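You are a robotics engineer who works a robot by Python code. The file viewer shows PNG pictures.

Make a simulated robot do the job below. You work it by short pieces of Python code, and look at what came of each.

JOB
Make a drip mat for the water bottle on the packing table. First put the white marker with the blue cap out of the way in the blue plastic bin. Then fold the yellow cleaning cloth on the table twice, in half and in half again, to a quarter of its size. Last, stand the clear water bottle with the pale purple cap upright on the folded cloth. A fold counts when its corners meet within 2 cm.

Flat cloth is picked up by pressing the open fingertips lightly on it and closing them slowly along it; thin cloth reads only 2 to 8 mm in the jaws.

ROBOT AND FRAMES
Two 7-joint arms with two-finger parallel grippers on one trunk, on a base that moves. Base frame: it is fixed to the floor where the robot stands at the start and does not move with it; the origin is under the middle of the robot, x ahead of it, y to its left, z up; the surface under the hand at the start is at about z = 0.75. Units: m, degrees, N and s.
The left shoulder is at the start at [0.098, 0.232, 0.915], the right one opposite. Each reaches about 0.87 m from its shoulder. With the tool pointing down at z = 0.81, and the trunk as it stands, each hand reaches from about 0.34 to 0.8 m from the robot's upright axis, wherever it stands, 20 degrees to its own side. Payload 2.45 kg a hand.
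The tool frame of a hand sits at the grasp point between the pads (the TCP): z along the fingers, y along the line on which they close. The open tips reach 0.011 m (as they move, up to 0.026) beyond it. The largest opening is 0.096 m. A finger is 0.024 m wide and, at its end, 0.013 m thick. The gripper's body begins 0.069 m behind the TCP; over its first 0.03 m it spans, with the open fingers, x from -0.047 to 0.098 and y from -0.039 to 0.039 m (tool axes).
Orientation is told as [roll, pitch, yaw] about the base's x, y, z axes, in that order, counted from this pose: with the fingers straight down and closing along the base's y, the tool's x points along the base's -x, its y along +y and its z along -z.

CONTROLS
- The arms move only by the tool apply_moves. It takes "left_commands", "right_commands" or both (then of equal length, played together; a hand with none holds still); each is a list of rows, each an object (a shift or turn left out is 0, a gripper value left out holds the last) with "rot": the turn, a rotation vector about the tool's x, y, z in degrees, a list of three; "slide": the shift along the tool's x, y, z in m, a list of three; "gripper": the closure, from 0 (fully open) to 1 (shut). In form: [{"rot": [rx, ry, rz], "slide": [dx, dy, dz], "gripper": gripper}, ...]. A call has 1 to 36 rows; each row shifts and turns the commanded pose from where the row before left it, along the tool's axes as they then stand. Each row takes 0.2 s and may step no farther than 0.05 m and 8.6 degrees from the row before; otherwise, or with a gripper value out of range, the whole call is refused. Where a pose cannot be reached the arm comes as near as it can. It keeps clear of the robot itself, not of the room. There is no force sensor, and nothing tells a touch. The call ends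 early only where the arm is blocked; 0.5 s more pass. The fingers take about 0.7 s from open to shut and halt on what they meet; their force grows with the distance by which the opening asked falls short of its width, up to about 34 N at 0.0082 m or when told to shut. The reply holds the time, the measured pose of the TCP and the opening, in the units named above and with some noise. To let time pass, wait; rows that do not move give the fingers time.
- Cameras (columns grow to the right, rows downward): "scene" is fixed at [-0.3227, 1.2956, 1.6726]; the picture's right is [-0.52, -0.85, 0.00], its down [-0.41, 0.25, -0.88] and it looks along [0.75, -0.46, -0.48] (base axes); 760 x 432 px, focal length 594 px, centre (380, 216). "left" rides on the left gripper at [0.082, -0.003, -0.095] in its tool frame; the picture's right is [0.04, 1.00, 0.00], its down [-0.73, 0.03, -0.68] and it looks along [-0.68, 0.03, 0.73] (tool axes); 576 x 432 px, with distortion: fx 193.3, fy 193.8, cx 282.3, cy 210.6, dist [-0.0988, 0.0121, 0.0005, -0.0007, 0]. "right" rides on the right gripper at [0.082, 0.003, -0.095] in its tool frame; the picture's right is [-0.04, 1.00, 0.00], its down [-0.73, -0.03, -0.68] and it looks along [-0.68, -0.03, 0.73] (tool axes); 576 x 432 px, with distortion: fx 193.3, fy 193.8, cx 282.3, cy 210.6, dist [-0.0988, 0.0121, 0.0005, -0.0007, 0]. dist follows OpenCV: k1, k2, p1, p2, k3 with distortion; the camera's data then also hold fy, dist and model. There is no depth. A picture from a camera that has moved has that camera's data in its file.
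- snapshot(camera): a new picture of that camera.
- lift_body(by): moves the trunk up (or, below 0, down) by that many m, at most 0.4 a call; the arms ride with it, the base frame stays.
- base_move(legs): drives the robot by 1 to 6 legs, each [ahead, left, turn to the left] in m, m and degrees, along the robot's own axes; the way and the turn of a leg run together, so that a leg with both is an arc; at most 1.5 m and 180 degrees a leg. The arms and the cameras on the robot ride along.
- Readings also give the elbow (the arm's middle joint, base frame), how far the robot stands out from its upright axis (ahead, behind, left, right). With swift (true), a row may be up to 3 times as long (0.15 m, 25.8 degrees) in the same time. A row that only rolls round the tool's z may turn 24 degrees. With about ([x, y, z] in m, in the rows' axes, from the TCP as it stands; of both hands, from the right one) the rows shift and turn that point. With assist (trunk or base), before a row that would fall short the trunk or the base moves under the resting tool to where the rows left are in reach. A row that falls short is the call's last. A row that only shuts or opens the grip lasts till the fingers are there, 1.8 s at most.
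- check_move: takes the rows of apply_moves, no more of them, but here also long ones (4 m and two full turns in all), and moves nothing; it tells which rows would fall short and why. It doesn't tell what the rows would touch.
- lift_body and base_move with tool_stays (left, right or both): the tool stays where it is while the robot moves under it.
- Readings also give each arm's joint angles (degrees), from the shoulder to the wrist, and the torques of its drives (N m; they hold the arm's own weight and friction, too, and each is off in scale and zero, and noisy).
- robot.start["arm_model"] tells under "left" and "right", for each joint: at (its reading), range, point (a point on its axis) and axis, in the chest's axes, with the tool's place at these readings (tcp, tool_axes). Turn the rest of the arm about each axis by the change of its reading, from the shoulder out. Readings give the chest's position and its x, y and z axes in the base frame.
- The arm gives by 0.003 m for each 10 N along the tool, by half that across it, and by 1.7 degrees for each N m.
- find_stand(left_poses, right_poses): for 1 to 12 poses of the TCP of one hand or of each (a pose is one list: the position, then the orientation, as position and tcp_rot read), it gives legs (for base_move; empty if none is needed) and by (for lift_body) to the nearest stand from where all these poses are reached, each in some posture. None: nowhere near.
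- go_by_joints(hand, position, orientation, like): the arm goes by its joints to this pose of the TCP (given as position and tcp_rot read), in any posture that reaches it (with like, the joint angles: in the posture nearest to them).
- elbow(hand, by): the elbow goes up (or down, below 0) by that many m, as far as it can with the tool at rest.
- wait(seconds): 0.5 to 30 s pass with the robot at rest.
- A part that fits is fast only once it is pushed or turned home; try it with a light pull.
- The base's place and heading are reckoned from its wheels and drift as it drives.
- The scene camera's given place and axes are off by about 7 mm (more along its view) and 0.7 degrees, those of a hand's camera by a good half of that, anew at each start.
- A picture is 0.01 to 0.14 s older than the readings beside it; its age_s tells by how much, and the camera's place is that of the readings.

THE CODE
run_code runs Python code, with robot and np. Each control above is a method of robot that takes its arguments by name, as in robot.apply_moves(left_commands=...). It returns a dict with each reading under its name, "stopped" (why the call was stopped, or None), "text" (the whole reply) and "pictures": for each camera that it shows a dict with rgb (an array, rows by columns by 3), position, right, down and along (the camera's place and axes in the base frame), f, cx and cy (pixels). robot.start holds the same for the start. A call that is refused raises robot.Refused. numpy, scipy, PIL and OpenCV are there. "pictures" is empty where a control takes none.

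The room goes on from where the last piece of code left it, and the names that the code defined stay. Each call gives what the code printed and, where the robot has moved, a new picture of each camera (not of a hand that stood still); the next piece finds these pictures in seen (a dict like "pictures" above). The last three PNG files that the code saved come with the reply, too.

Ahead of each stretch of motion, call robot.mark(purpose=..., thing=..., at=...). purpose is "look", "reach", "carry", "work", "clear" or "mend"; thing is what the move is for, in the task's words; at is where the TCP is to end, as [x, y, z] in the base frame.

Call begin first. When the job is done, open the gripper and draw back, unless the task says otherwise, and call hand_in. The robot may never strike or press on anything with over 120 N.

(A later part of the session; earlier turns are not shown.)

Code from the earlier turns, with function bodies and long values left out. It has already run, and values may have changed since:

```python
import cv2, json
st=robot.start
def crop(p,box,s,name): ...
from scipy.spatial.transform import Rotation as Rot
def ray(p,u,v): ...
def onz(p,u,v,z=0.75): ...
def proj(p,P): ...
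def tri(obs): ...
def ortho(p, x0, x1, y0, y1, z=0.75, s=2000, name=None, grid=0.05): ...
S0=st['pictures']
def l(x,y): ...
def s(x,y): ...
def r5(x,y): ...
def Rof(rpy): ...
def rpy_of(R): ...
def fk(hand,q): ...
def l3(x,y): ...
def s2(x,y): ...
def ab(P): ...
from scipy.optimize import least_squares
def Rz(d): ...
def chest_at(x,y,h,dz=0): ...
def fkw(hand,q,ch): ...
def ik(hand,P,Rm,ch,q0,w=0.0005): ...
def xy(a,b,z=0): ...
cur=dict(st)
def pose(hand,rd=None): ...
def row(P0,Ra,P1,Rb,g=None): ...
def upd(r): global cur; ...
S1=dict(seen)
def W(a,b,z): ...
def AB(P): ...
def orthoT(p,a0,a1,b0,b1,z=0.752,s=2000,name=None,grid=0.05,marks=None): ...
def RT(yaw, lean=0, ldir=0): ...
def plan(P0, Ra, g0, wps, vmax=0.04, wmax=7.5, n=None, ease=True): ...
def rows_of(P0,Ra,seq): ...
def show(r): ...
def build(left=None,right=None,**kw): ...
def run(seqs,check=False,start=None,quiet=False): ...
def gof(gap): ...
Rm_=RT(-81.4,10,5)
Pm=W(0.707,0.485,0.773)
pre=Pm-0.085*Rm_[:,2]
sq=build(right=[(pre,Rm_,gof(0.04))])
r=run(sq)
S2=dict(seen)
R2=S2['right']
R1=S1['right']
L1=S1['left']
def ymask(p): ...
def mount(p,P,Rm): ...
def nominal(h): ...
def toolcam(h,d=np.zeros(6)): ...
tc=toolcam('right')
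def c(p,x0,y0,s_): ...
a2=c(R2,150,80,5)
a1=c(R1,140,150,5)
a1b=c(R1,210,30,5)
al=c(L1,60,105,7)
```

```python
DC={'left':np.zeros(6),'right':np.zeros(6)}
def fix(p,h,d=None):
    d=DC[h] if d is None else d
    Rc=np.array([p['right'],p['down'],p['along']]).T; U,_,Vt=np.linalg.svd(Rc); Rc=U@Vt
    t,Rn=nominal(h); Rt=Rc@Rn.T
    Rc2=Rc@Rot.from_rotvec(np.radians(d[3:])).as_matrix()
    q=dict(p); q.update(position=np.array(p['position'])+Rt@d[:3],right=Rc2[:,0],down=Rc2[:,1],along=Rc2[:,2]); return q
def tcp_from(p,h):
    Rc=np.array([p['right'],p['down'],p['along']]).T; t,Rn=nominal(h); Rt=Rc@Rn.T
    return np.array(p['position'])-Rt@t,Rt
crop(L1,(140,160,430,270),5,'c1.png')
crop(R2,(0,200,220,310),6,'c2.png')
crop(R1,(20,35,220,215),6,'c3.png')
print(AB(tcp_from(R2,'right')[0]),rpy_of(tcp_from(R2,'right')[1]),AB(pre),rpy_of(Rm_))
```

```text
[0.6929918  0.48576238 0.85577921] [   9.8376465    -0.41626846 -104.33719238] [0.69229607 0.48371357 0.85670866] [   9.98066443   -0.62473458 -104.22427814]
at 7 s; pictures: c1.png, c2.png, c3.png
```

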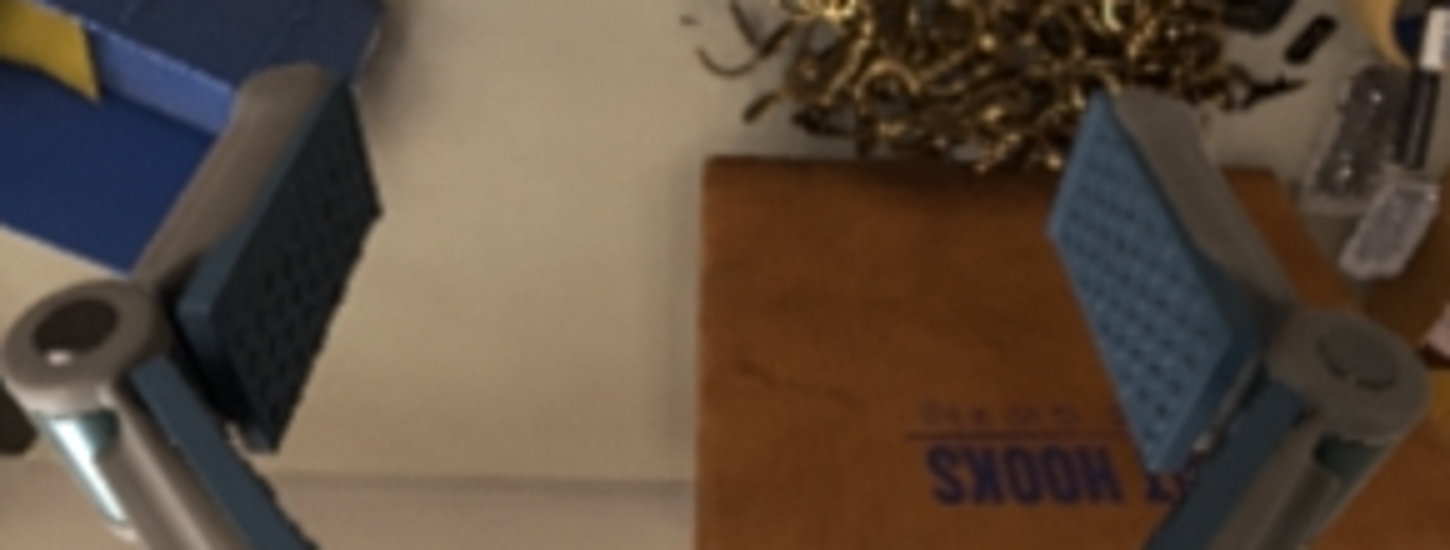

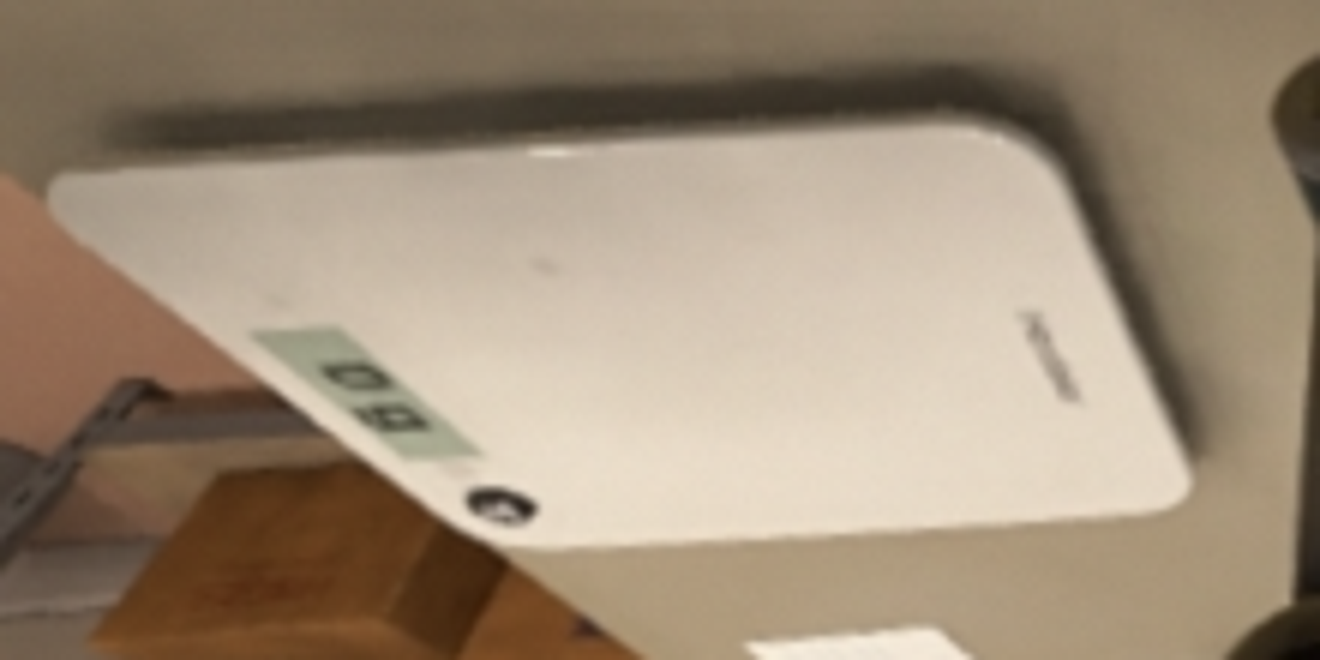

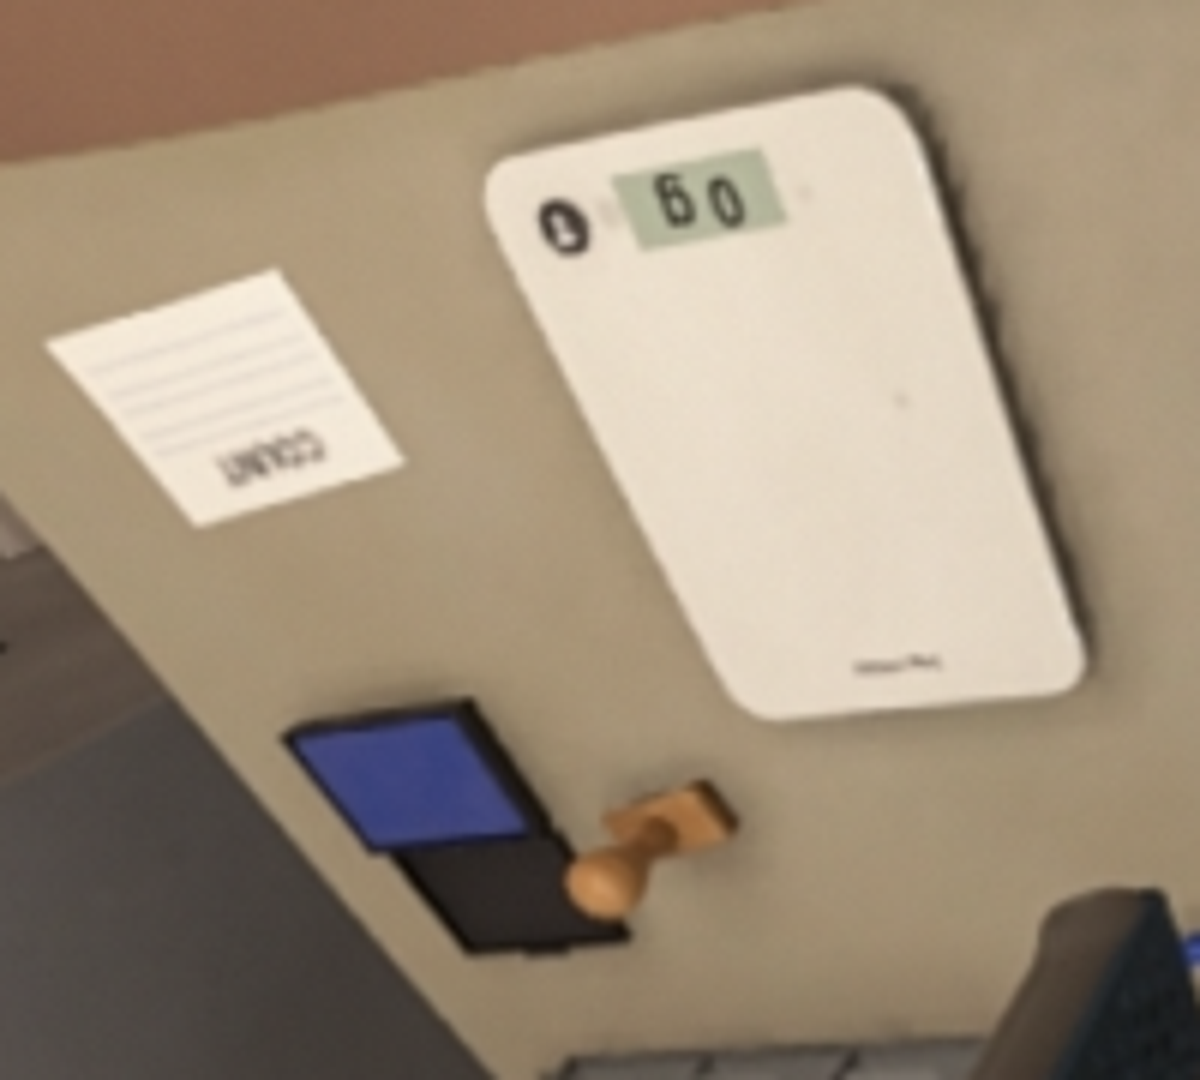

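```python
b2=c(R2,0,200,6); b1=c(R1,20,35,6); lf=c(L1,140,160,5)
# world points: (observations, height above the table or None)
WP={'clothFR':([a2(105,304),a1b(154,610)],0.0015),
 'clothNR':([a1b(102,108),al(93,119)],0.0015),
 'tail':([a2(660,97),a1(607,183),al(522,767)],0.008),
 'capstart':([a2(680,512),a1(457,206),al(364,784)],0.010),
 'dot':([b2(543,265),b1(901,401)],None),'btn':([b2(501,507),b1(564,227)],None),
 'd1':([b2(248,332),b1(762,148)],None),'d2':([b2(341,327),b1(789,224)],None),'d3':([b2(484,456),b1(640,251)],None),'d4':([b2(404,461),b1(612,175)],None),
 'p1':([b2(745,643),b1(277,268)],0.0005),'p2':([b2(935,627),b1(406,462)],0.0005),'logo':([b2(1050,357),b1(897,663)],None),
 'binNR':([a1b(379,502),al(277,580)],None),'binNL':([a1b(614,82),al(268,234)],None),'inb':([a1b(565,517),al(698,528)],None)}
FP=[('right',(212.9,182.9),(.012,-.048,.011)),('right',(361.5,178.1),(.012,.048,.011)),('right',(221.9,210.5),(-.012,-.048,.011)),('right',(354.5,205.9),(-.012,.048,.011)),
    ('left',lf(349,80)[1:],(.012,-.048,.011)),('left',lf(1097,92)[1:],(.012,.048,.011)),('left',lf(384,213)[1:],(-.012,-.048,.011)),('left',lf(1047,232)[1:],(-.012,.048,.011))]
HAND={id(R1):'right',id(R2):'right',id(L1):'left'}
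def bundle(verbose=True):
    keys=list(WP); X0=np.array([tri(WP[k][0])[0] for k in keys]); ids=list(HAND)
    def f(x):
        D={'right':x[:6],'left':x[6:12]}; zt=x[12]; off=x[13:13+3*len(ids)].reshape(-1,3); X=x[13+3*len(ids):].reshape(-1,3); res=[]
        for h in D: res+=list(D[h][:3]/0.003)+list(D[h][3:]/0.35)
        res+=list(off.ravel()/0.0008)
        for k,P in zip(keys,X):
            for p,u,v in WP[k][0]:
                h=HAND[id(p)]; res+=list((proj(fix(p,h,D[h]),P-off[ids.index(id(p))])-[u,v])/0.6)
            if WP[k][1] is not None: res.append((P[2]-zt-WP[k][1])/0.0015)
        for h,uv,P in FP: res+=list((proj(toolcam(h,D[h]),P)-uv)/1.0)
        return np.array(res)
    s_=least_squares(f,np.r_[np.zeros(12),0.75,np.zeros(3*len(ids)),X0.ravel()],x_scale='jac',loss='soft_l1')
    x=s_.x; sd=np.sqrt(np.diag(np.linalg.inv(s_.jac.T@s_.jac)))
    print('right',x[:6].round(4),'\nleft',x[6:12].round(4),'\nzt',x[12].round(4),sd[12].round(4),'rms',np.sqrt(np.mean(s_.fun**2)).round(2))
    X=x[13+3*len(ids):].reshape(-1,3)
    if verbose:
        for k,P in zip(keys,X): print(k,AB(P).round(4))
    DC['right'],DC['left']=x[:6],x[6:12]
    return x[12],dict(zip(keys,X))
zt,PX=bundle()
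tc=toolcam('right',DC['right'])
for (u,v),y in [((257.3,169.3),-.02),((314.7,168.1),.02),((261.5,195.1),-.02),((313.3,193.9),.02)]:
    o,d=ray(tc,u,v); print((o+d*(y-o[1])/d[1]).round(4))
```

```text
right [-0.0006 -0.0021  0.0033 -0.2013 -0.2992  0.056 ] 
left [-0.0035 -0.0015  0.0011  0.1036 -0.0544  0.3914] 
zt 0.7438 0.0031 rms 0.43
clothFR [0.5943 0.4825 0.7458]
clothNR [0.3757 0.4996 0.7455]
tail [0.7028 0.526  0.7518]
capstart [0.7163 0.434  0.7536]
dot [0.4546 0.3501 0.7634]
btn [0.3827 0.2455 0.7635]
d1 [0.3702 0.3299 0.7627]
d2 [0.3935 0.3303 0.7629]
d3 [0.3937 0.2716 0.7633]
d4 [0.3704 0.2711 0.7627]
p1 [0.3789 0.1006 0.7437]
p2 [0.4541 0.1083 0.7444]
logo [0.5566 0.3055 0.7631]
binNR [0.4975 0.6049 0.8706]
binNL [0.374  0.6776 0.8716]
inb [0.5461 0.6928 0.7654]
[ 0.0125 -0.02    0.0247]
[0.0102 0.02   0.0274]
[-0.0112 -0.02    0.0261]
[-0.0111  0.02    0.0252]
at 7 s; pictures: none, as the robot has not moved
```

```python
Rm_=RT(-81.6,10,8)
Pm=W(0.7085,0.485,0.7515)-0.026*Rm_[:,2]
sq=build(right=[(Pm,Rm_,gof(0.032))],vmax=0.03)
robot.mark(purpose='reach',thing='white marker with the blue cap',at=[float(v) for v in Pm])
tq0=cur['right_joint torques']
r=run(sq); print(AB(Pm),tq0,r['right_joint torques'])
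```

```text
t 8.7 stopped None
left [0.3131 1.0433 1.1292] [-0.1, 0.0, -22.7] gap 0.096 q [27.2, 138.3, 21.8, 81.1, 139.5, -115.7, 10.9] elb [0.03 1.07 1.18]
right [0.7026 0.4835 0.7795] [10.1, -0.3, -104.1] gap 0.0313 q [129.6, 7.1, -125.5, 38.4, -56.4, 74.7, -74.3] elb [0.36 0.37 1.  ]
chest [0.2554, 0.569, 0.92]
[0.70402909 0.48437165 0.777105  ] [30.21, 1.21, 5.44, -3.09, 0.04, -0.29, 0.12] [28.27, 0.87, 5.17, -2.74, -0.05, -0.13, 0.1]
at 9 s; pictures: scene, right
```

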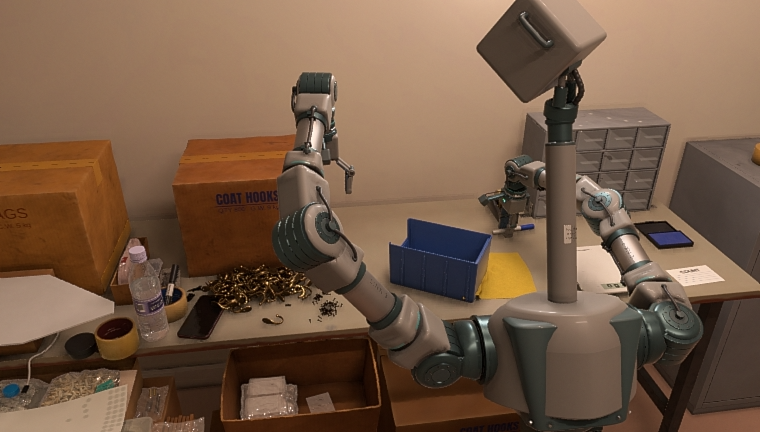

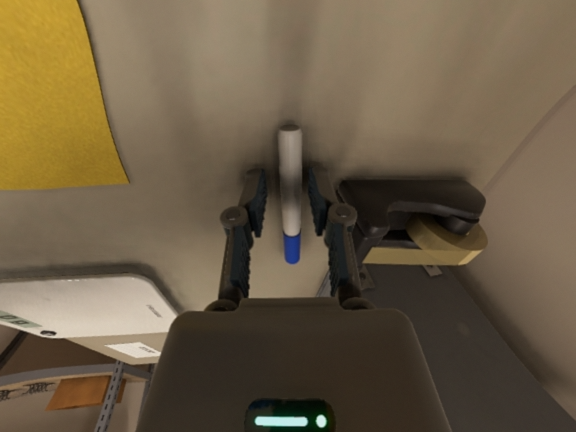

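```python
R3=seen['right']; print(AB(tcp_from(R3,'right')[0]))
crop(R3,(100,100,380,290),5,'c1.png')
```

```text
[0.70141534 0.48478299 0.77907877]
at 9 s; pictures: c1.png
```

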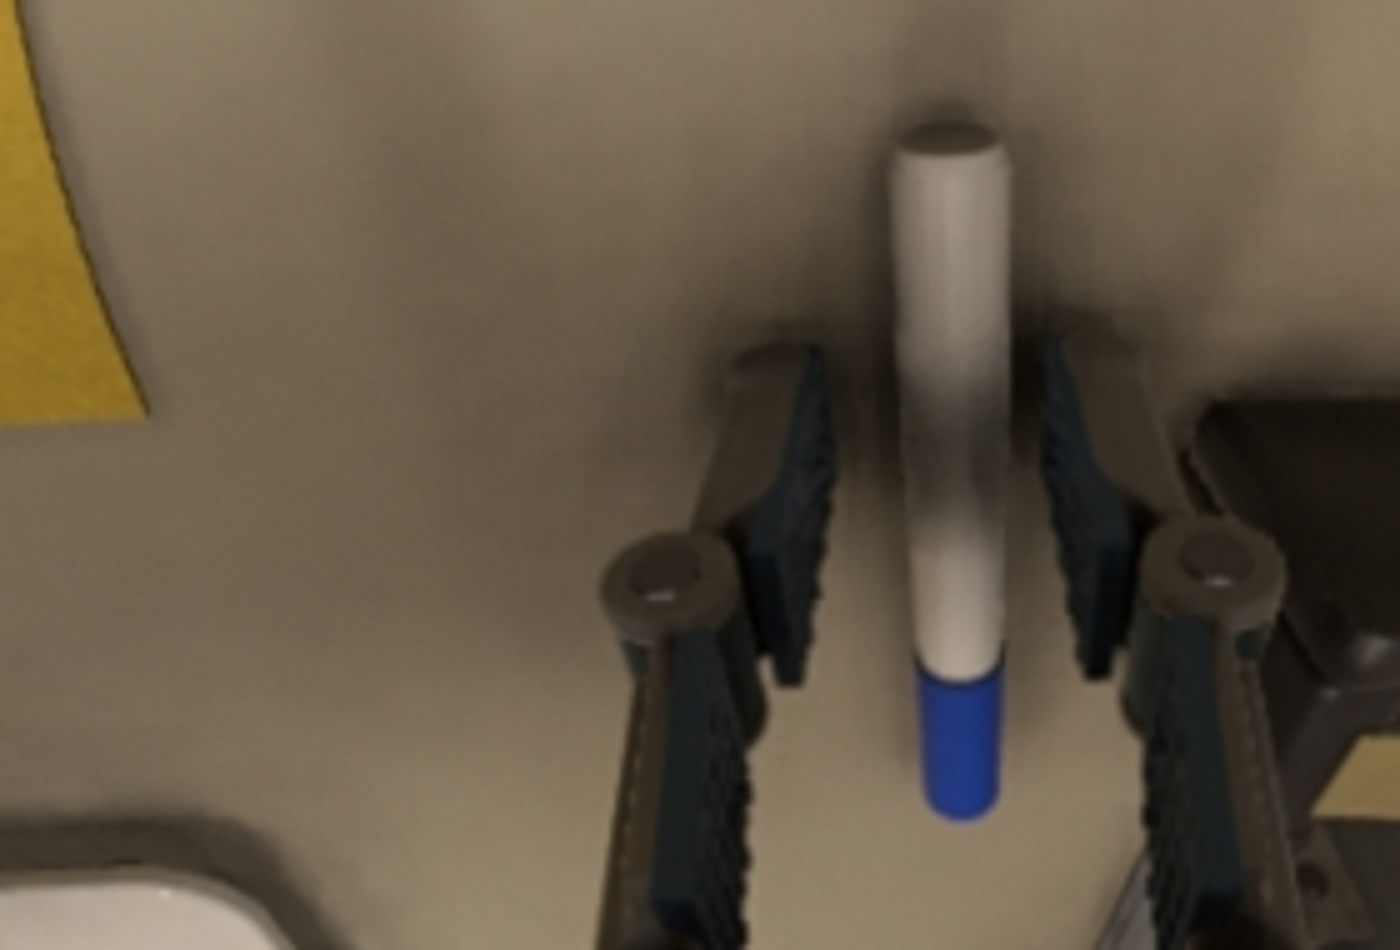

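```python
a3=c(R3,100,100,5); HAND[id(R3)]='right'
WP['clothFR'][0].append(a3(150,417)); WP['tail'][0].append(a3(947,138)); WP['capstart'][0].append(a3(960,655))
zt,PX=bundle()
```

```text
right [-0.0005 -0.002   0.0033 -0.2586 -0.3447  0.0398] 
left [-0.0034 -0.0014  0.0012  0.0747 -0.0994  0.3622] 
zt 0.7446 0.0022 rms 0.43
clothFR [0.5945 0.4824 0.7461]
clothNR [0.3759 0.4995 0.7463]
tail [0.7024 0.5256 0.7527]
capstart [0.7164 0.4338 0.7545]
dot [0.4547 0.35   0.7639]
btn [0.3829 0.2456 0.7641]
d1 [0.3704 0.3298 0.7633]
d2 [0.3936 0.3302 0.7634]
d3 [0.3939 0.2716 0.7639]
d4 [0.3706 0.2711 0.7634]
p1 [0.3791 0.1008 0.7445]
p2 [0.4542 0.1084 0.7452]
logo [0.5566 0.3053 0.7636]
binNR [0.4975 0.6047 0.8712]
binNL [0.3741 0.6773 0.872 ]
inb [0.5462 0.6924 0.7659]
at 9 s; pictures: none, as the robot has not moved
```

```python
P0,Ra=pose('right')
seq=[(P0+W(0.0015,0,-0.002),Ra,gof(0.023)),(P0+W(0.002,0,-0.003),Ra,gof(0.015)),(P0+W(0.002,0,-0.003),Ra,gof(0.008))]
robot.mark(purpose='reach',thing='white marker with the blue cap',at=[float(v) for v in seq[-1][0]])
r=run({'right':seq}); print(r['right_joint torques'])
```

```text
t 9.6 stopped None
left [0.3133 1.0431 1.1287] [-0.1, 0.1, -22.7] gap 0.096 q [27.0, 138.3, 21.8, 81.0, 139.5, -115.6, 10.9] elb [0.03 1.07 1.18]
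right [0.7034 0.4837 0.7781] [9.8, -0.2, -104.2] gap 0.0145 q [128.8, 6.4, -125.3, 36.5, -56.2, 75.3, -74.9] elb [0.36 0.37 0.99]
chest [0.2542, 0.5689, 0.9205]
[27.34, 0.44, 4.73, -1.69, -0.03, -0.88, 0.25]
at 10 s; pictures: scene, right
```

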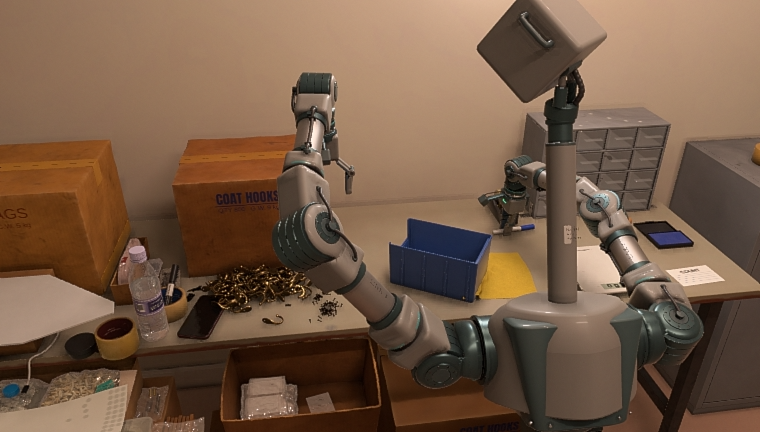

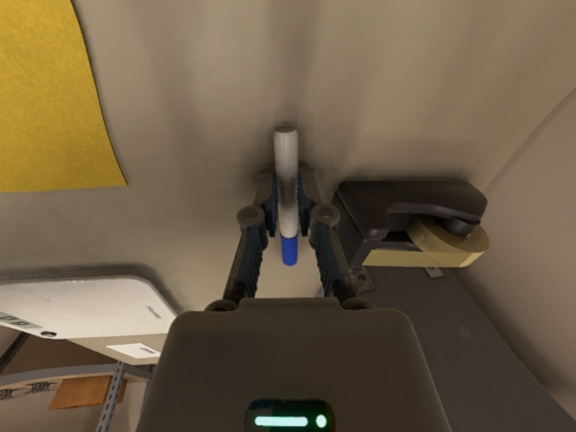

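```python
uB=np.array([0.515,0.857]);vB=np.array([-0.857,0.515]);oB=np.array([0.436,0.641])
def BIN(u,v,z): q=oB+u*uB+v*vB; return W(q[0],q[1],z)
Rb=RT(-121)
wps=[(W(0.692,0.49,0.85),RT(-84,10,8),None),(W(0.62,0.60,0.935),RT(-102,5,8),None),(BIN(0.16,0.008,0.925),Rb,None)]
sq=build(right=wps); run(sq,check=True)
run(build(right=wps+[(BIN(0.16,0.008,0.785),Rb,None)]),check=True)
```

```text
14 rows: right hand would fall short: row 13 (row 13: the arm would meet the robot's body; short by 0.006 m and 0.0 degrees; the last pose is in reach with the trunk moved by 0.05 m; with assist the robot looks for a place from which the rows are in reach)
18 rows: right hand would fall short: row 13 (row 13: the arm would meet the robot's body; short by 0.014 m and 3.0 degrees; another posture of the arm reaches the last pose; with assist the robot looks for a place from which the rows are in reach)
at 10 s; pictures: scene
```

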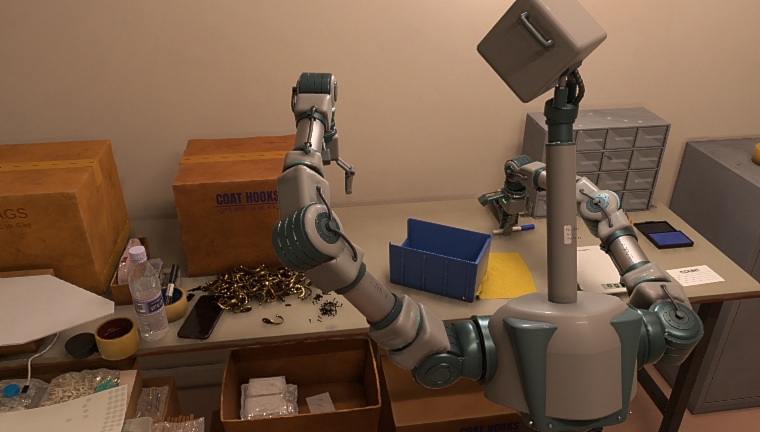

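```python
for lean,ld,u in [(5,45,0.16),(8,45,0.16),(8,30,0.155),(10,59,0.155)]:
    Rb=RT(-121,lean,ld)
    wps=[(W(0.692,0.49,0.85),RT(-84,10,8),None),(W(0.62,0.60,0.935),RT(-102,9,20),None),(BIN(u-0.012,0.008,0.925),Rb,None)]
    print(lean,ld,u); run(build(right=wps+[(BIN(u,0.008,0.785),Rb,None)]),check=True)
```

```text
5 45 0.16
17 rows: every row is in reach
8 45 0.16
17 rows: every row is in reach
8 30 0.155
17 rows: every row is in reach
10 59 0.155
17 rows: every row is in reach
at 10 s; pictures: scene
```

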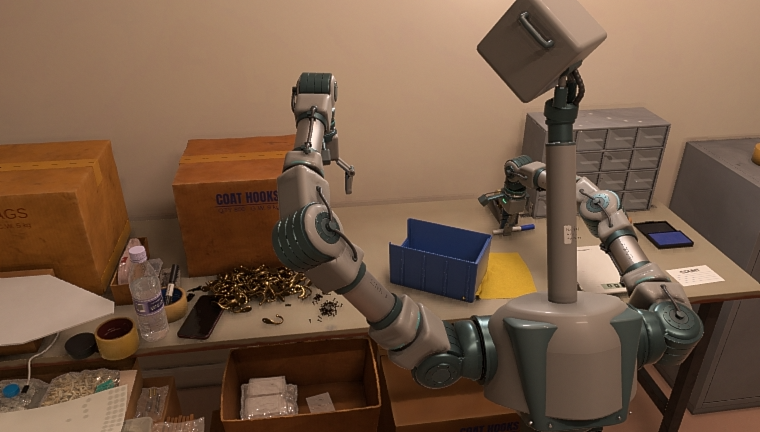

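```python
Rb=RT(-121,6,45)
wps=[(W(0.692,0.49,0.85),RT(-84,10,8),None),(W(0.62,0.60,0.935),RT(-102,9,20),None),(BIN(0.148,0.008,0.915),Rb,None)]
robot.mark(purpose='carry',thing='white marker with the blue cap',at=[float(v) for v in BIN(0.16,0.008,0.785)])
r=run(build(right=wps))
```

```text
t 13.2 stopped None
left [0.3138 1.0432 1.1289] [-0.1, 0.1, -22.7] gap 0.096 q [27.2, 138.6, 21.9, 80.8, 139.7, -115.8, 11.0] elb [0.03 1.07 1.18]
right [0.5041 0.7705 0.912 ] [1.9, 6.3, -143.5] gap 0.0145 q [151.2, -13.4, -116.8, 54.0, -40.8, 81.5, -2.0] elb [0.3  0.49 1.11]
chest [0.2559, 0.5689, 0.9191]
at 13 s; pictures: scene, right
```

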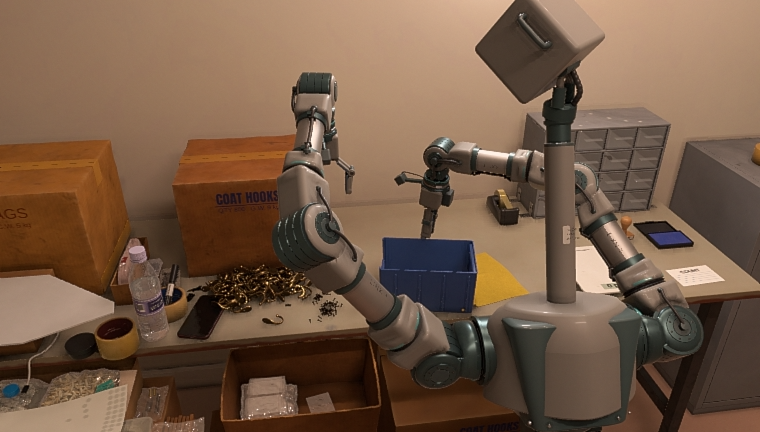

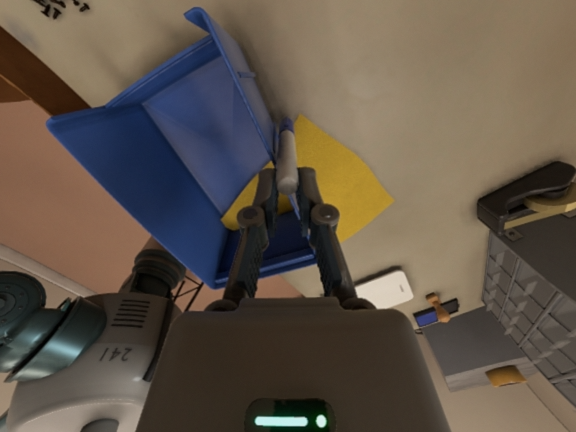

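```python
S4=dict(seen); R4=fix(seen['right'],'right')
L4=fix(robot.snapshot(camera='left')['pictures']['left'],'left')
crop(S4['scene'],(370,170,550,325),6,'c1.png')
crop(R4,(180,80,410,300),5,'c2.png')
crop(L4,(50,70,280,240),5,'c3.png')
```

```text
at 13 s; pictures: c1.png, c2.png, c3.png
```

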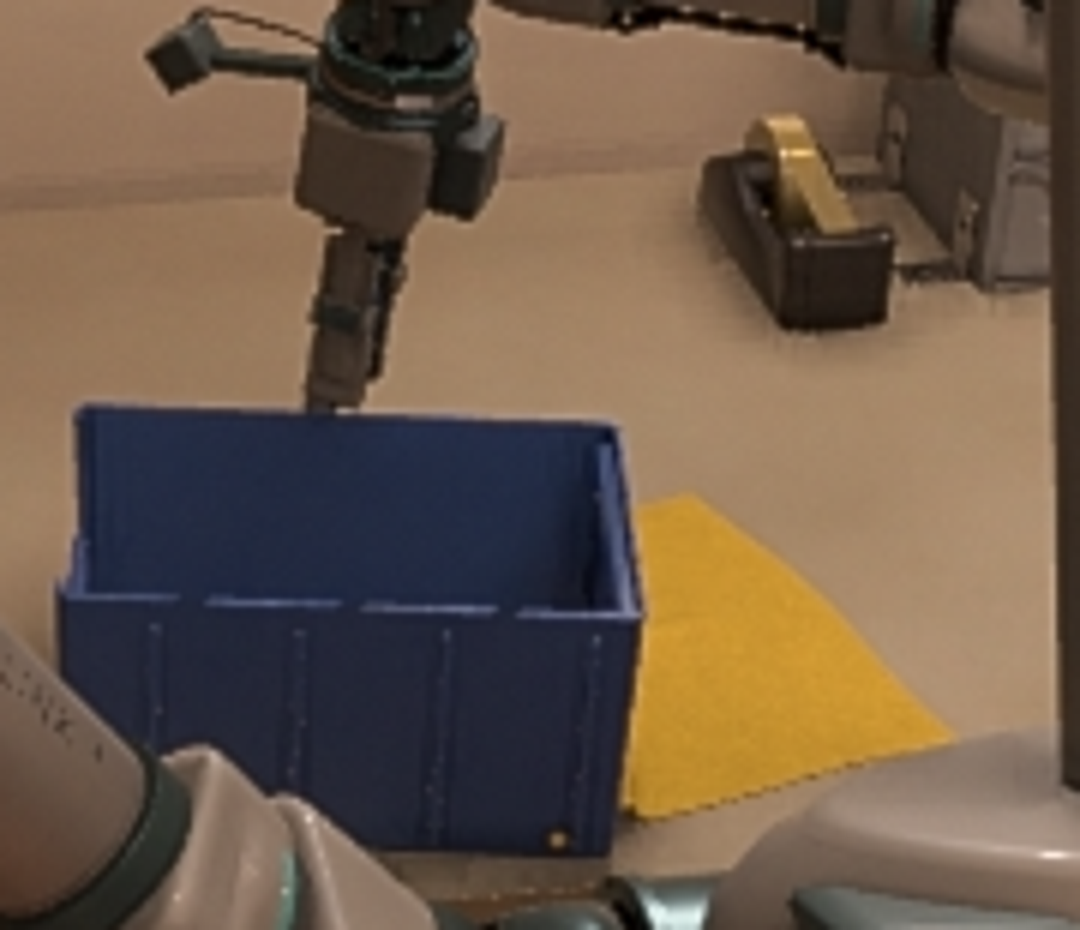

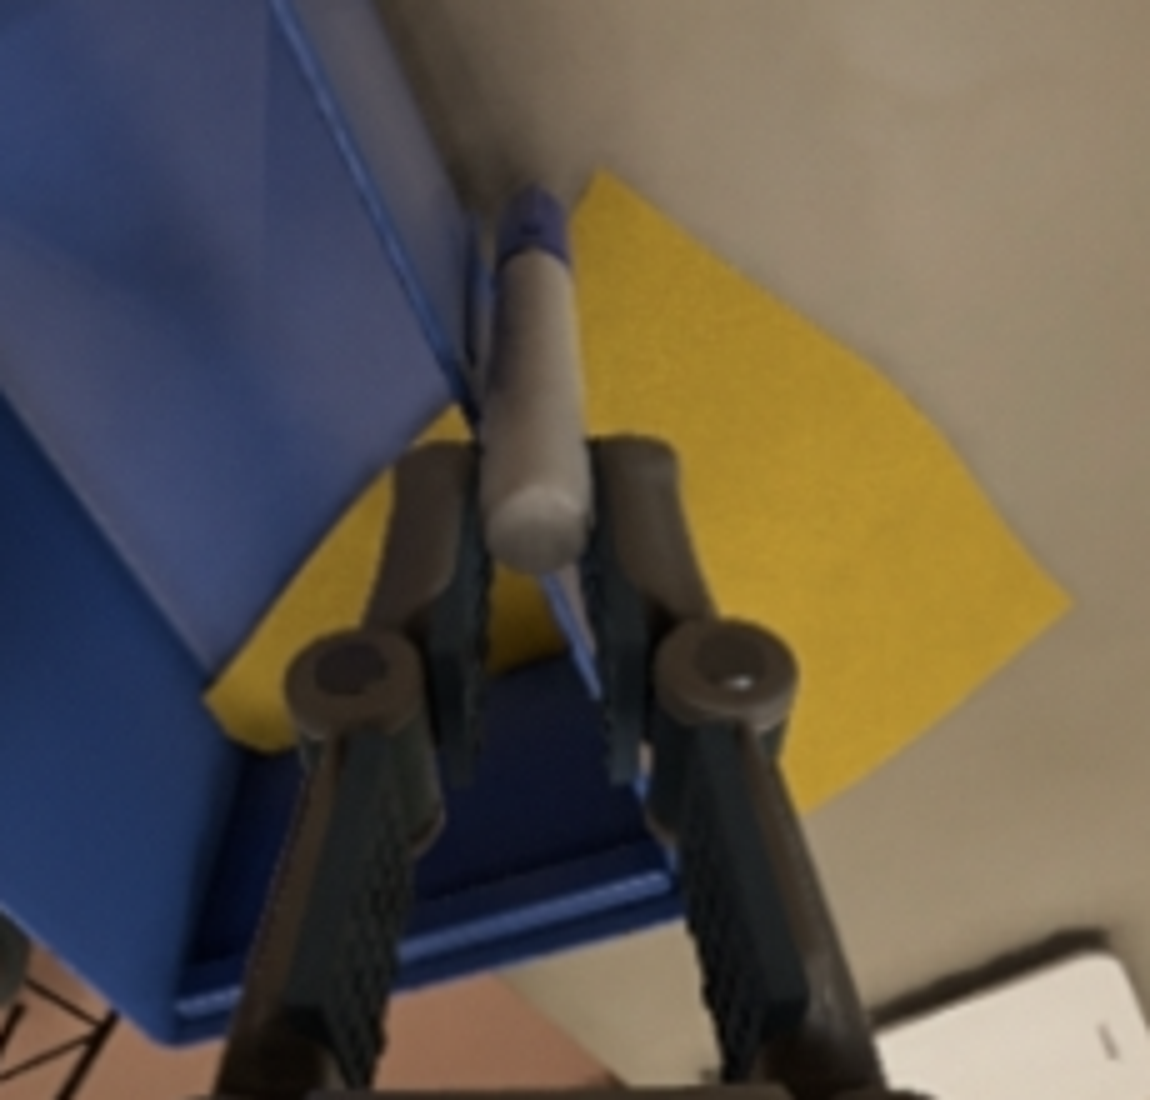

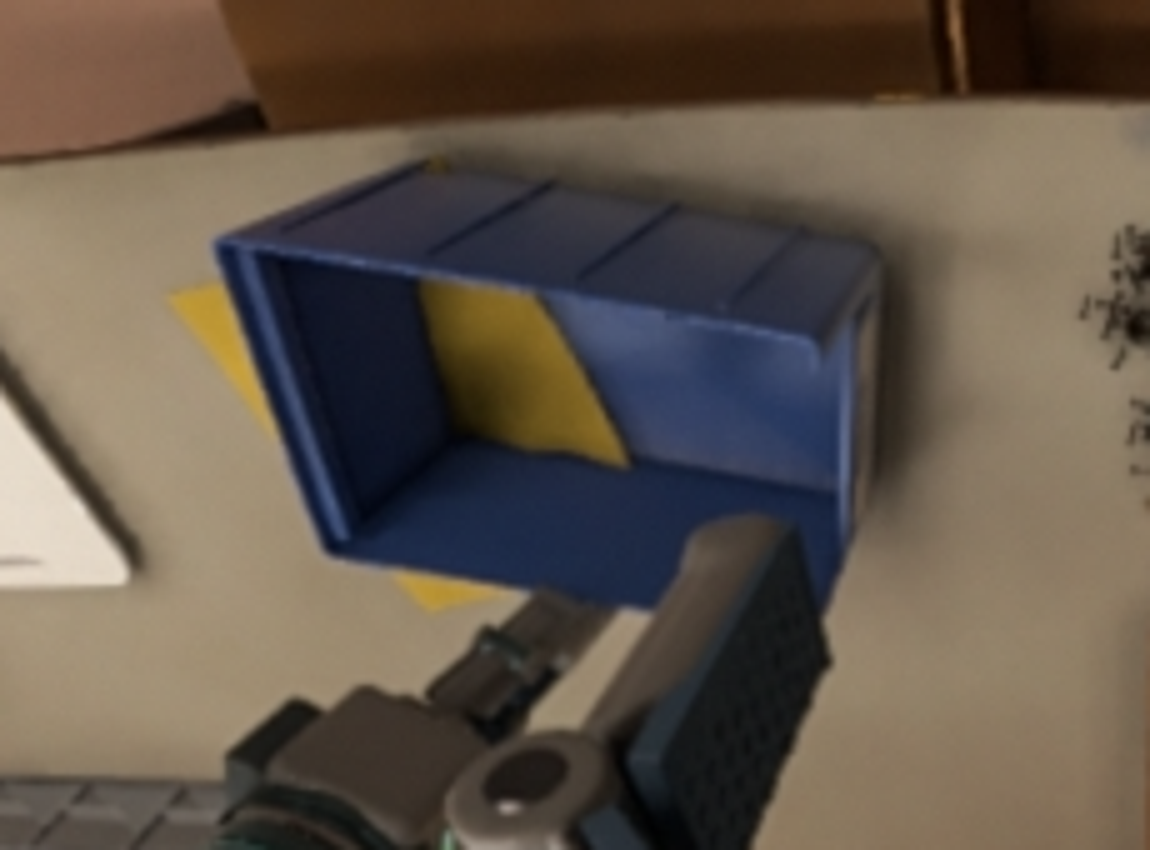

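```python
tc=toolcam('right',DC['right']); a4=c(R4,180,80,5); l4=c(L4,50,70,5)
def f(x):
    T=np.array([x[0],0,x[1]]); d=np.array([-np.cos(x[2]),0,np.sin(x[2])])
    res=[proj(tc,T)[1]-a4(535,528)[2],proj(tc,T+0.092*d)[1]-a4(535,268)[2],(proj(tc,T+0.137*d)[1]-a4(535,205)[2])]
    w=proj(tc,T+0.004*d+[0,.007,0])[0]-proj(tc,T+0.004*d-[0,.007,0])[0]; res.append(w-21)
    res.append(((T+d*0.041)[2]-0.025)/0.006)
    return res
s_=least_squares(f,[0.02,-0.01,1.1]); print(s_.x,np.degrees(s_.x[2]),s_.fun)
x=s_.x; MT=np.array([x[0],0,x[1]]); MD=np.array([-np.cos(x[2]),0,np.sin(x[2])])
P,Ra=pose('right'); print('tail',AB(P+Ra@MT),'cap',AB(P+Ra@(MT+0.137*MD)),'tool cap',MT+0.137*MD)
for k,v in {'NL':[(R4,214.0,289.0),l4(217,243)],'FL':[(R4,47,124),l4(815,343)],'NR':[l4(328,553)],'FR':[(R4,186,14)]}.items():
    print(k,[AB(onz(*o,z=0.872)).round(3) for o in v], AB(tri(v)[0]).round(3) if len(v)>1 else '')
orthoT(R4,0.28,0.75,0.3,0.95,z=0.749,name='c1.png',s=1800);
orthoT(L4,0.28,0.75,0.3,0.95,z=0.749,name='c2.png',s=1800);
```

```text
[0.01467771 0.0016497  1.52531178] 87.39392747946832 [ 0.15289228  0.13574929 -0.0895043   2.09199504  2.93454878]
tail [0.51165769 0.78320452 0.91197182] cap [0.52006416 0.78846579 0.77533123] tool cap [0.00844847 0.         0.13850801]
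NL [array([0.339, 0.688, 0.872]), array([0.336, 0.69 , 0.872])] [0.337 0.687 0.87 ]
FL [array([0.384, 0.911, 0.872]), array([0.379, 0.914, 0.872])] [0.38  0.913 0.869]
NR [array([0.475, 0.663, 0.872])] 
FR [array([0.515, 0.887, 0.872])]
at 13 s; pictures: c1.png, c2.png
```

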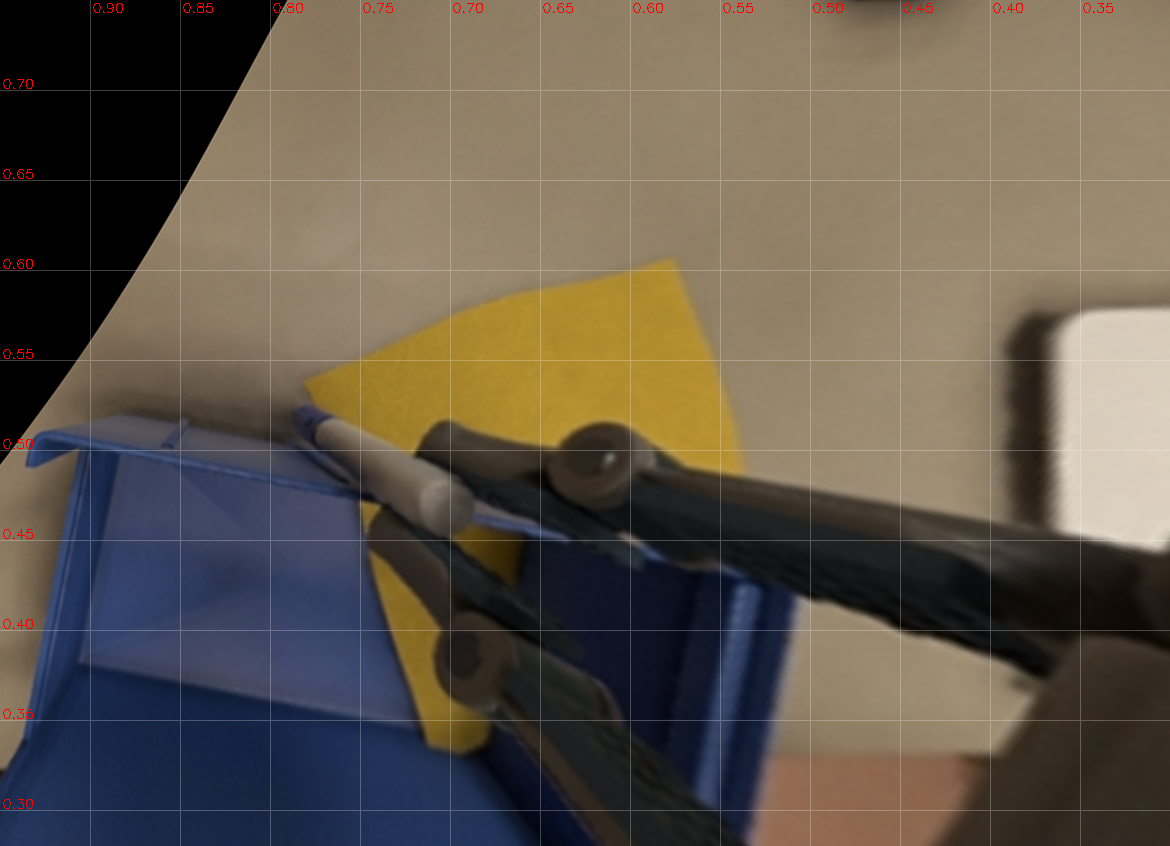

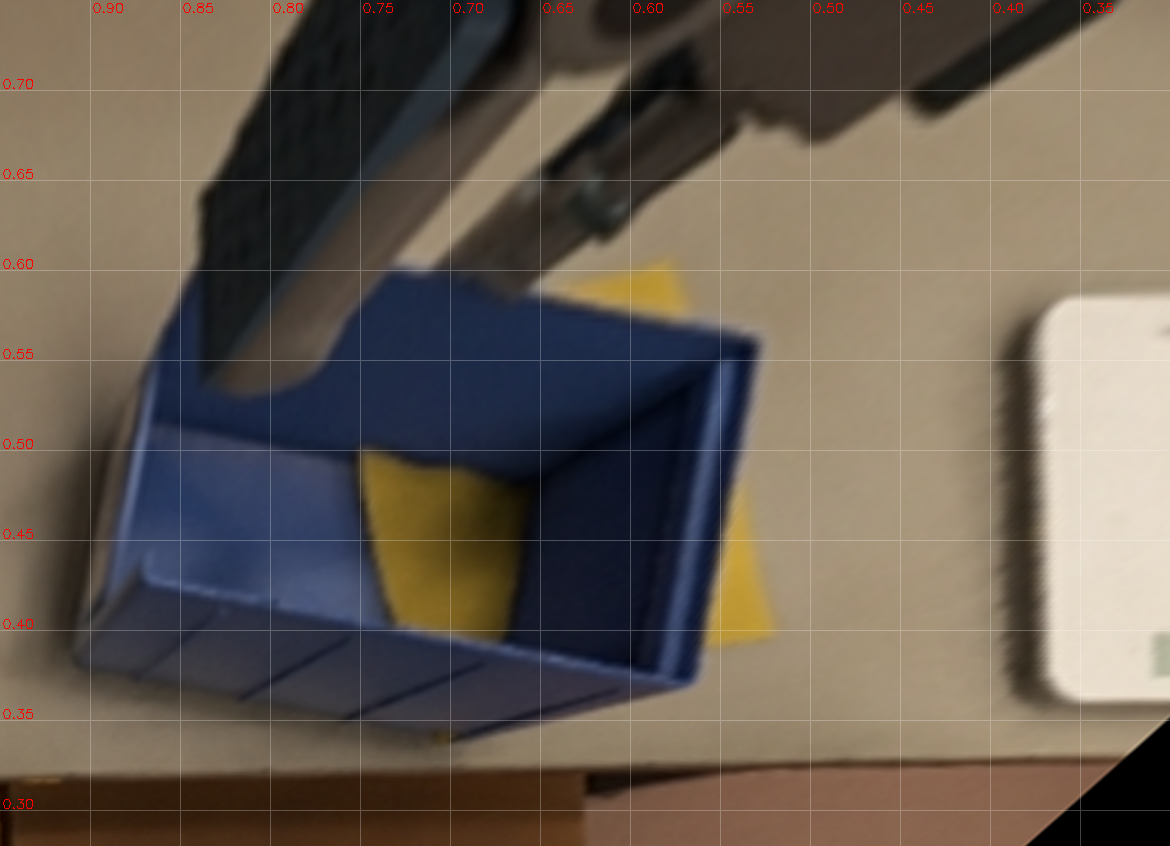

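```python
BIN0=dict(c=np.array([0.495,0.739]),h=59.0)
uB=np.array([0.183,0.983]);vB=np.array([-0.983,0.183]);oB=np.array([0.406,0.6755])
P,Ra=pose('right'); A=AB(P)
for lean in (6,10):
    Rb=RT(-100.5,lean,70)
    wps=[(W(A[0]+0.006,A[1]-0.005,0.985),Ra,None),(W(A[0]+0.002,A[1]-0.015,1.03),RT(-116,7,50),None),(BIN(0.06,0.005,1.03),Rb,None)]
    run(build(right=wps,vmax=0.035),check=True)
    run(build(right=wps+[(BIN(0.06,0.005,0.89),Rb,None),(BIN(0.17,0.005,0.80),Rb,None)]),check=True)
```

```text
9 rows: every row is in reach
15 rows: every row is in reach
9 rows: every row is in reach
15 rows: every row is in reach
at 13 s; pictures: scene
```

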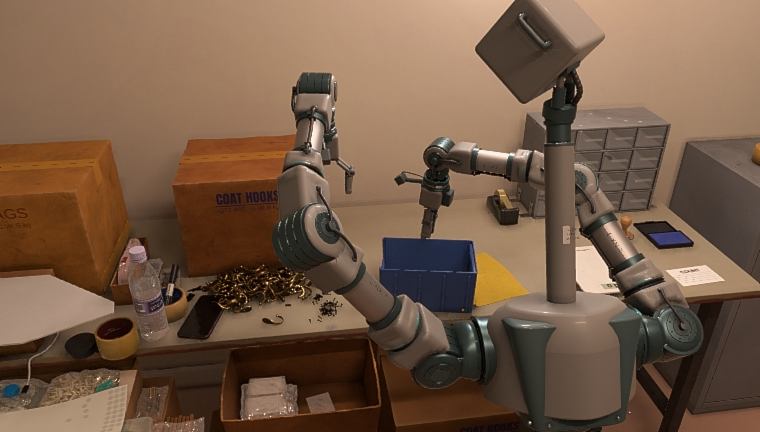

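```python
Rb=RT(-100.5,6,70)
wps=[(W(A[0]+0.006,A[1]-0.005,0.985),Ra,None),(W(A[0]+0.002,A[1]-0.012,1.032),RT(-116,6,50),None),(BIN(0.065,0.005,1.025),Rb,None)]
robot.mark(purpose='mend',thing='white marker with the blue cap',at=[float(v) for v in wps[-1][0]])
r=run(build(right=wps,vmax=0.035))
p=robot.snapshot(camera='scene')['pictures']['scene']; crop(p,(370,130,550,325),5,'c1.png')
L5=fix(robot.snapshot(camera='left')['pictures']['left'],'left'); crop(L5,(0,70,280,300),4,'c2.png')
```

```text
t 14.9 stopped None
left [0.3138 1.0432 1.1287] [-0.1, 0.1, -22.7] gap 0.096 q [26.8, 138.4, 21.8, 81.3, 139.6, -115.4, 11.2] elb [0.03 1.07 1.18]
right [0.5071 0.7597 1.0241] [1.3, 6.0, -140.0] gap 0.0145 q [149.8, -22.2, -104.4, 21.4, -49.6, 105.6, -15.6] elb [0.28 0.54 1.1 ]
chest [0.2544, 0.57, 0.9219]
at 15 s; pictures: scene, right, c1.png, c2.png
```

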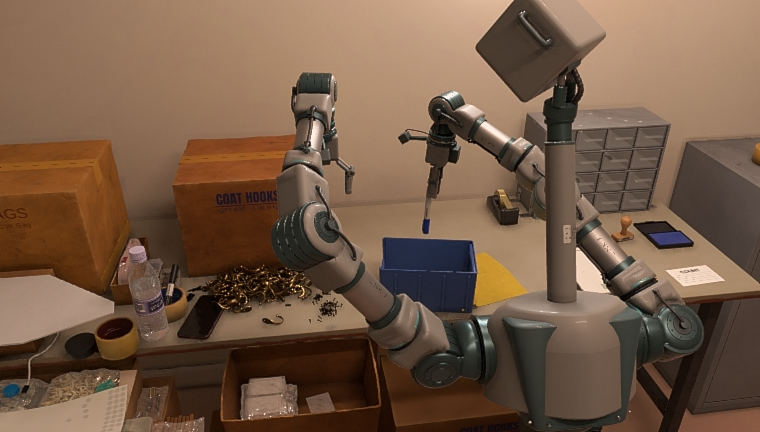

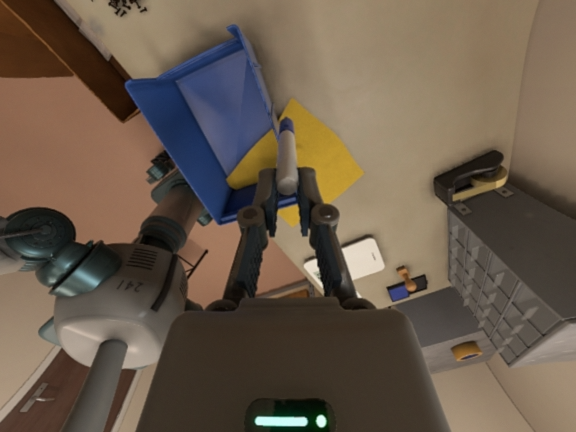

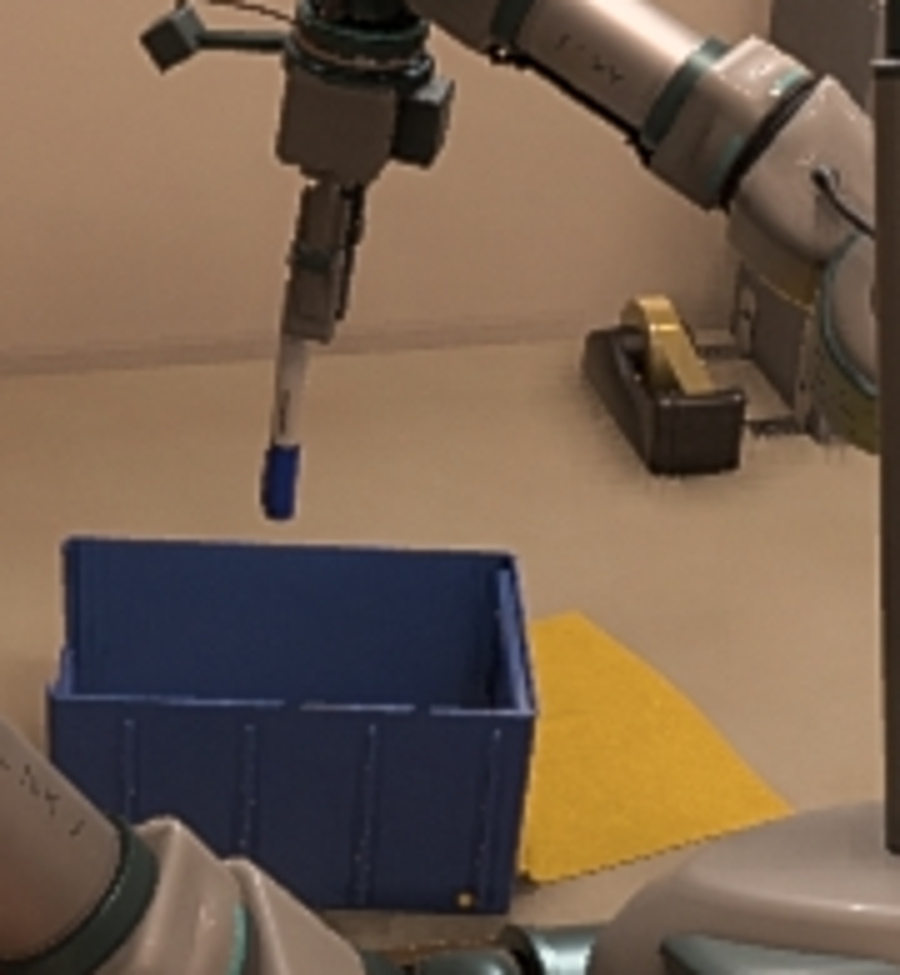

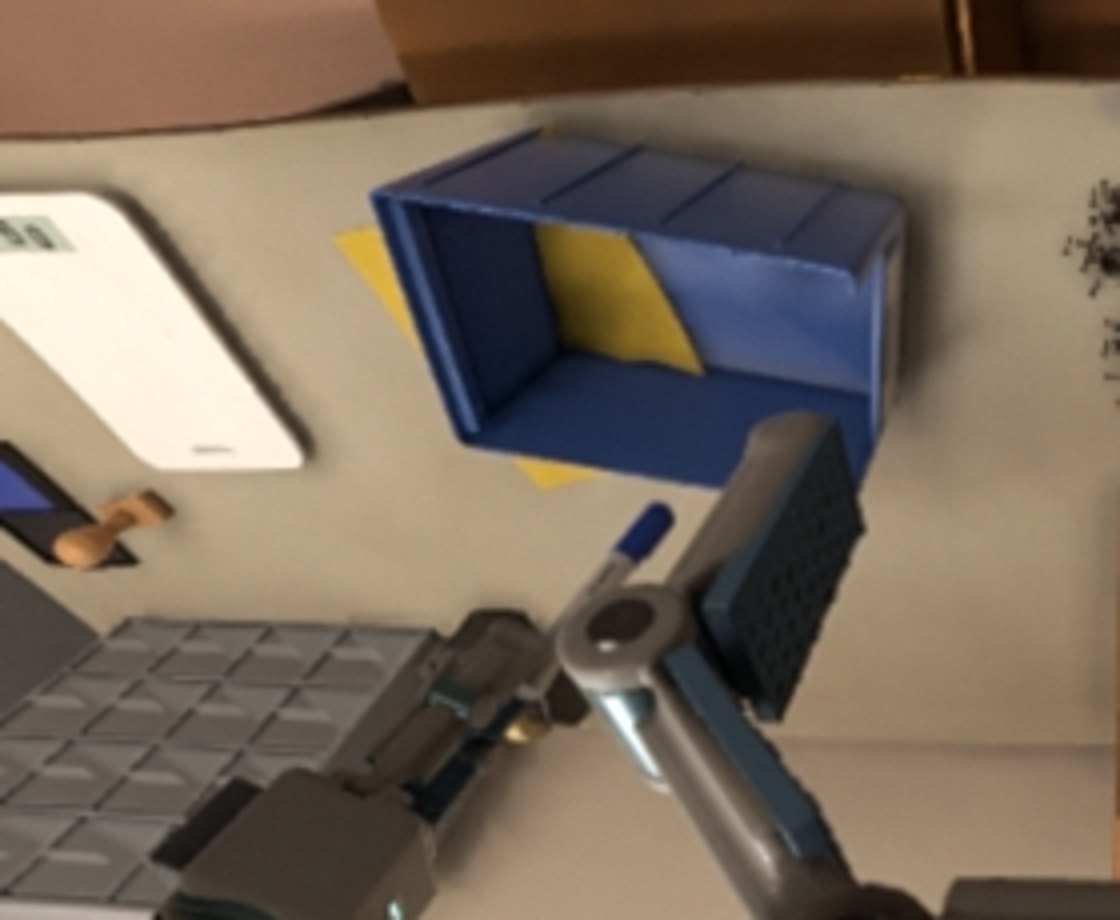

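```python
print(r['text'][:600])
R5=fix(seen['right'],'right')
crop(R5,(110,10,380,240),5,'c1.png'); crop(R4,(30,0,300,230),5,'c2.png')
X,e=tri([(R5,287,119.5),c(L5,0,70,4)(664,512)]); P,Ra=pose('right'); print(AB(X),e,Ra.T@(X-P))
X,e=tri([(R5,287,133),c(L5,0,70,4)(630,553)]); print(AB(X),e,Ra.T@(X-P))
```

```text
t: 14.9
left_position: [0.6931, 0.8405, 1.1287]
left_tcp_rot: [-0.1, 0.1, -22.7]
left_finger_gap: 0.096
left_joint angles: [26.8, 138.4, 21.8, 81.3, 139.6, -115.4, 11.2]
left_joint torques: [6.34, 11.45, 5.53, -4.71, 0.02, -0.03, 0.1]
left_elbow: [0.4441, 0.9749, 1.1814]
right_position: [0.7616, 0.5042, 1.0241]
right_tcp_rot: [1.3, 6.0, -140.0]
right_finger_gap: 0.0145
right_joint angles: [149.8, -22.2, -104.4, 21.4, -49.6, 105.6, -15.6]
right_joint torques: [23.44, 10.81, 3.49, -2.55, 0.12, -0.3, 0.1]
right_elbow: [0.4637, 0.3941, 1.0972]
right hand out of reach, approached as far as the arm 
[0.52194479 0.77541323 0.8759709 ] [0.0025, 0.0025] [0.00519243 0.00259547 0.14958817]
[0.51896486 0.77251287 0.91487546] [0.0008, 0.0008] [0.00533821 0.00216039 0.11046469]
at 15 s; pictures: c1.png, c2.png
```

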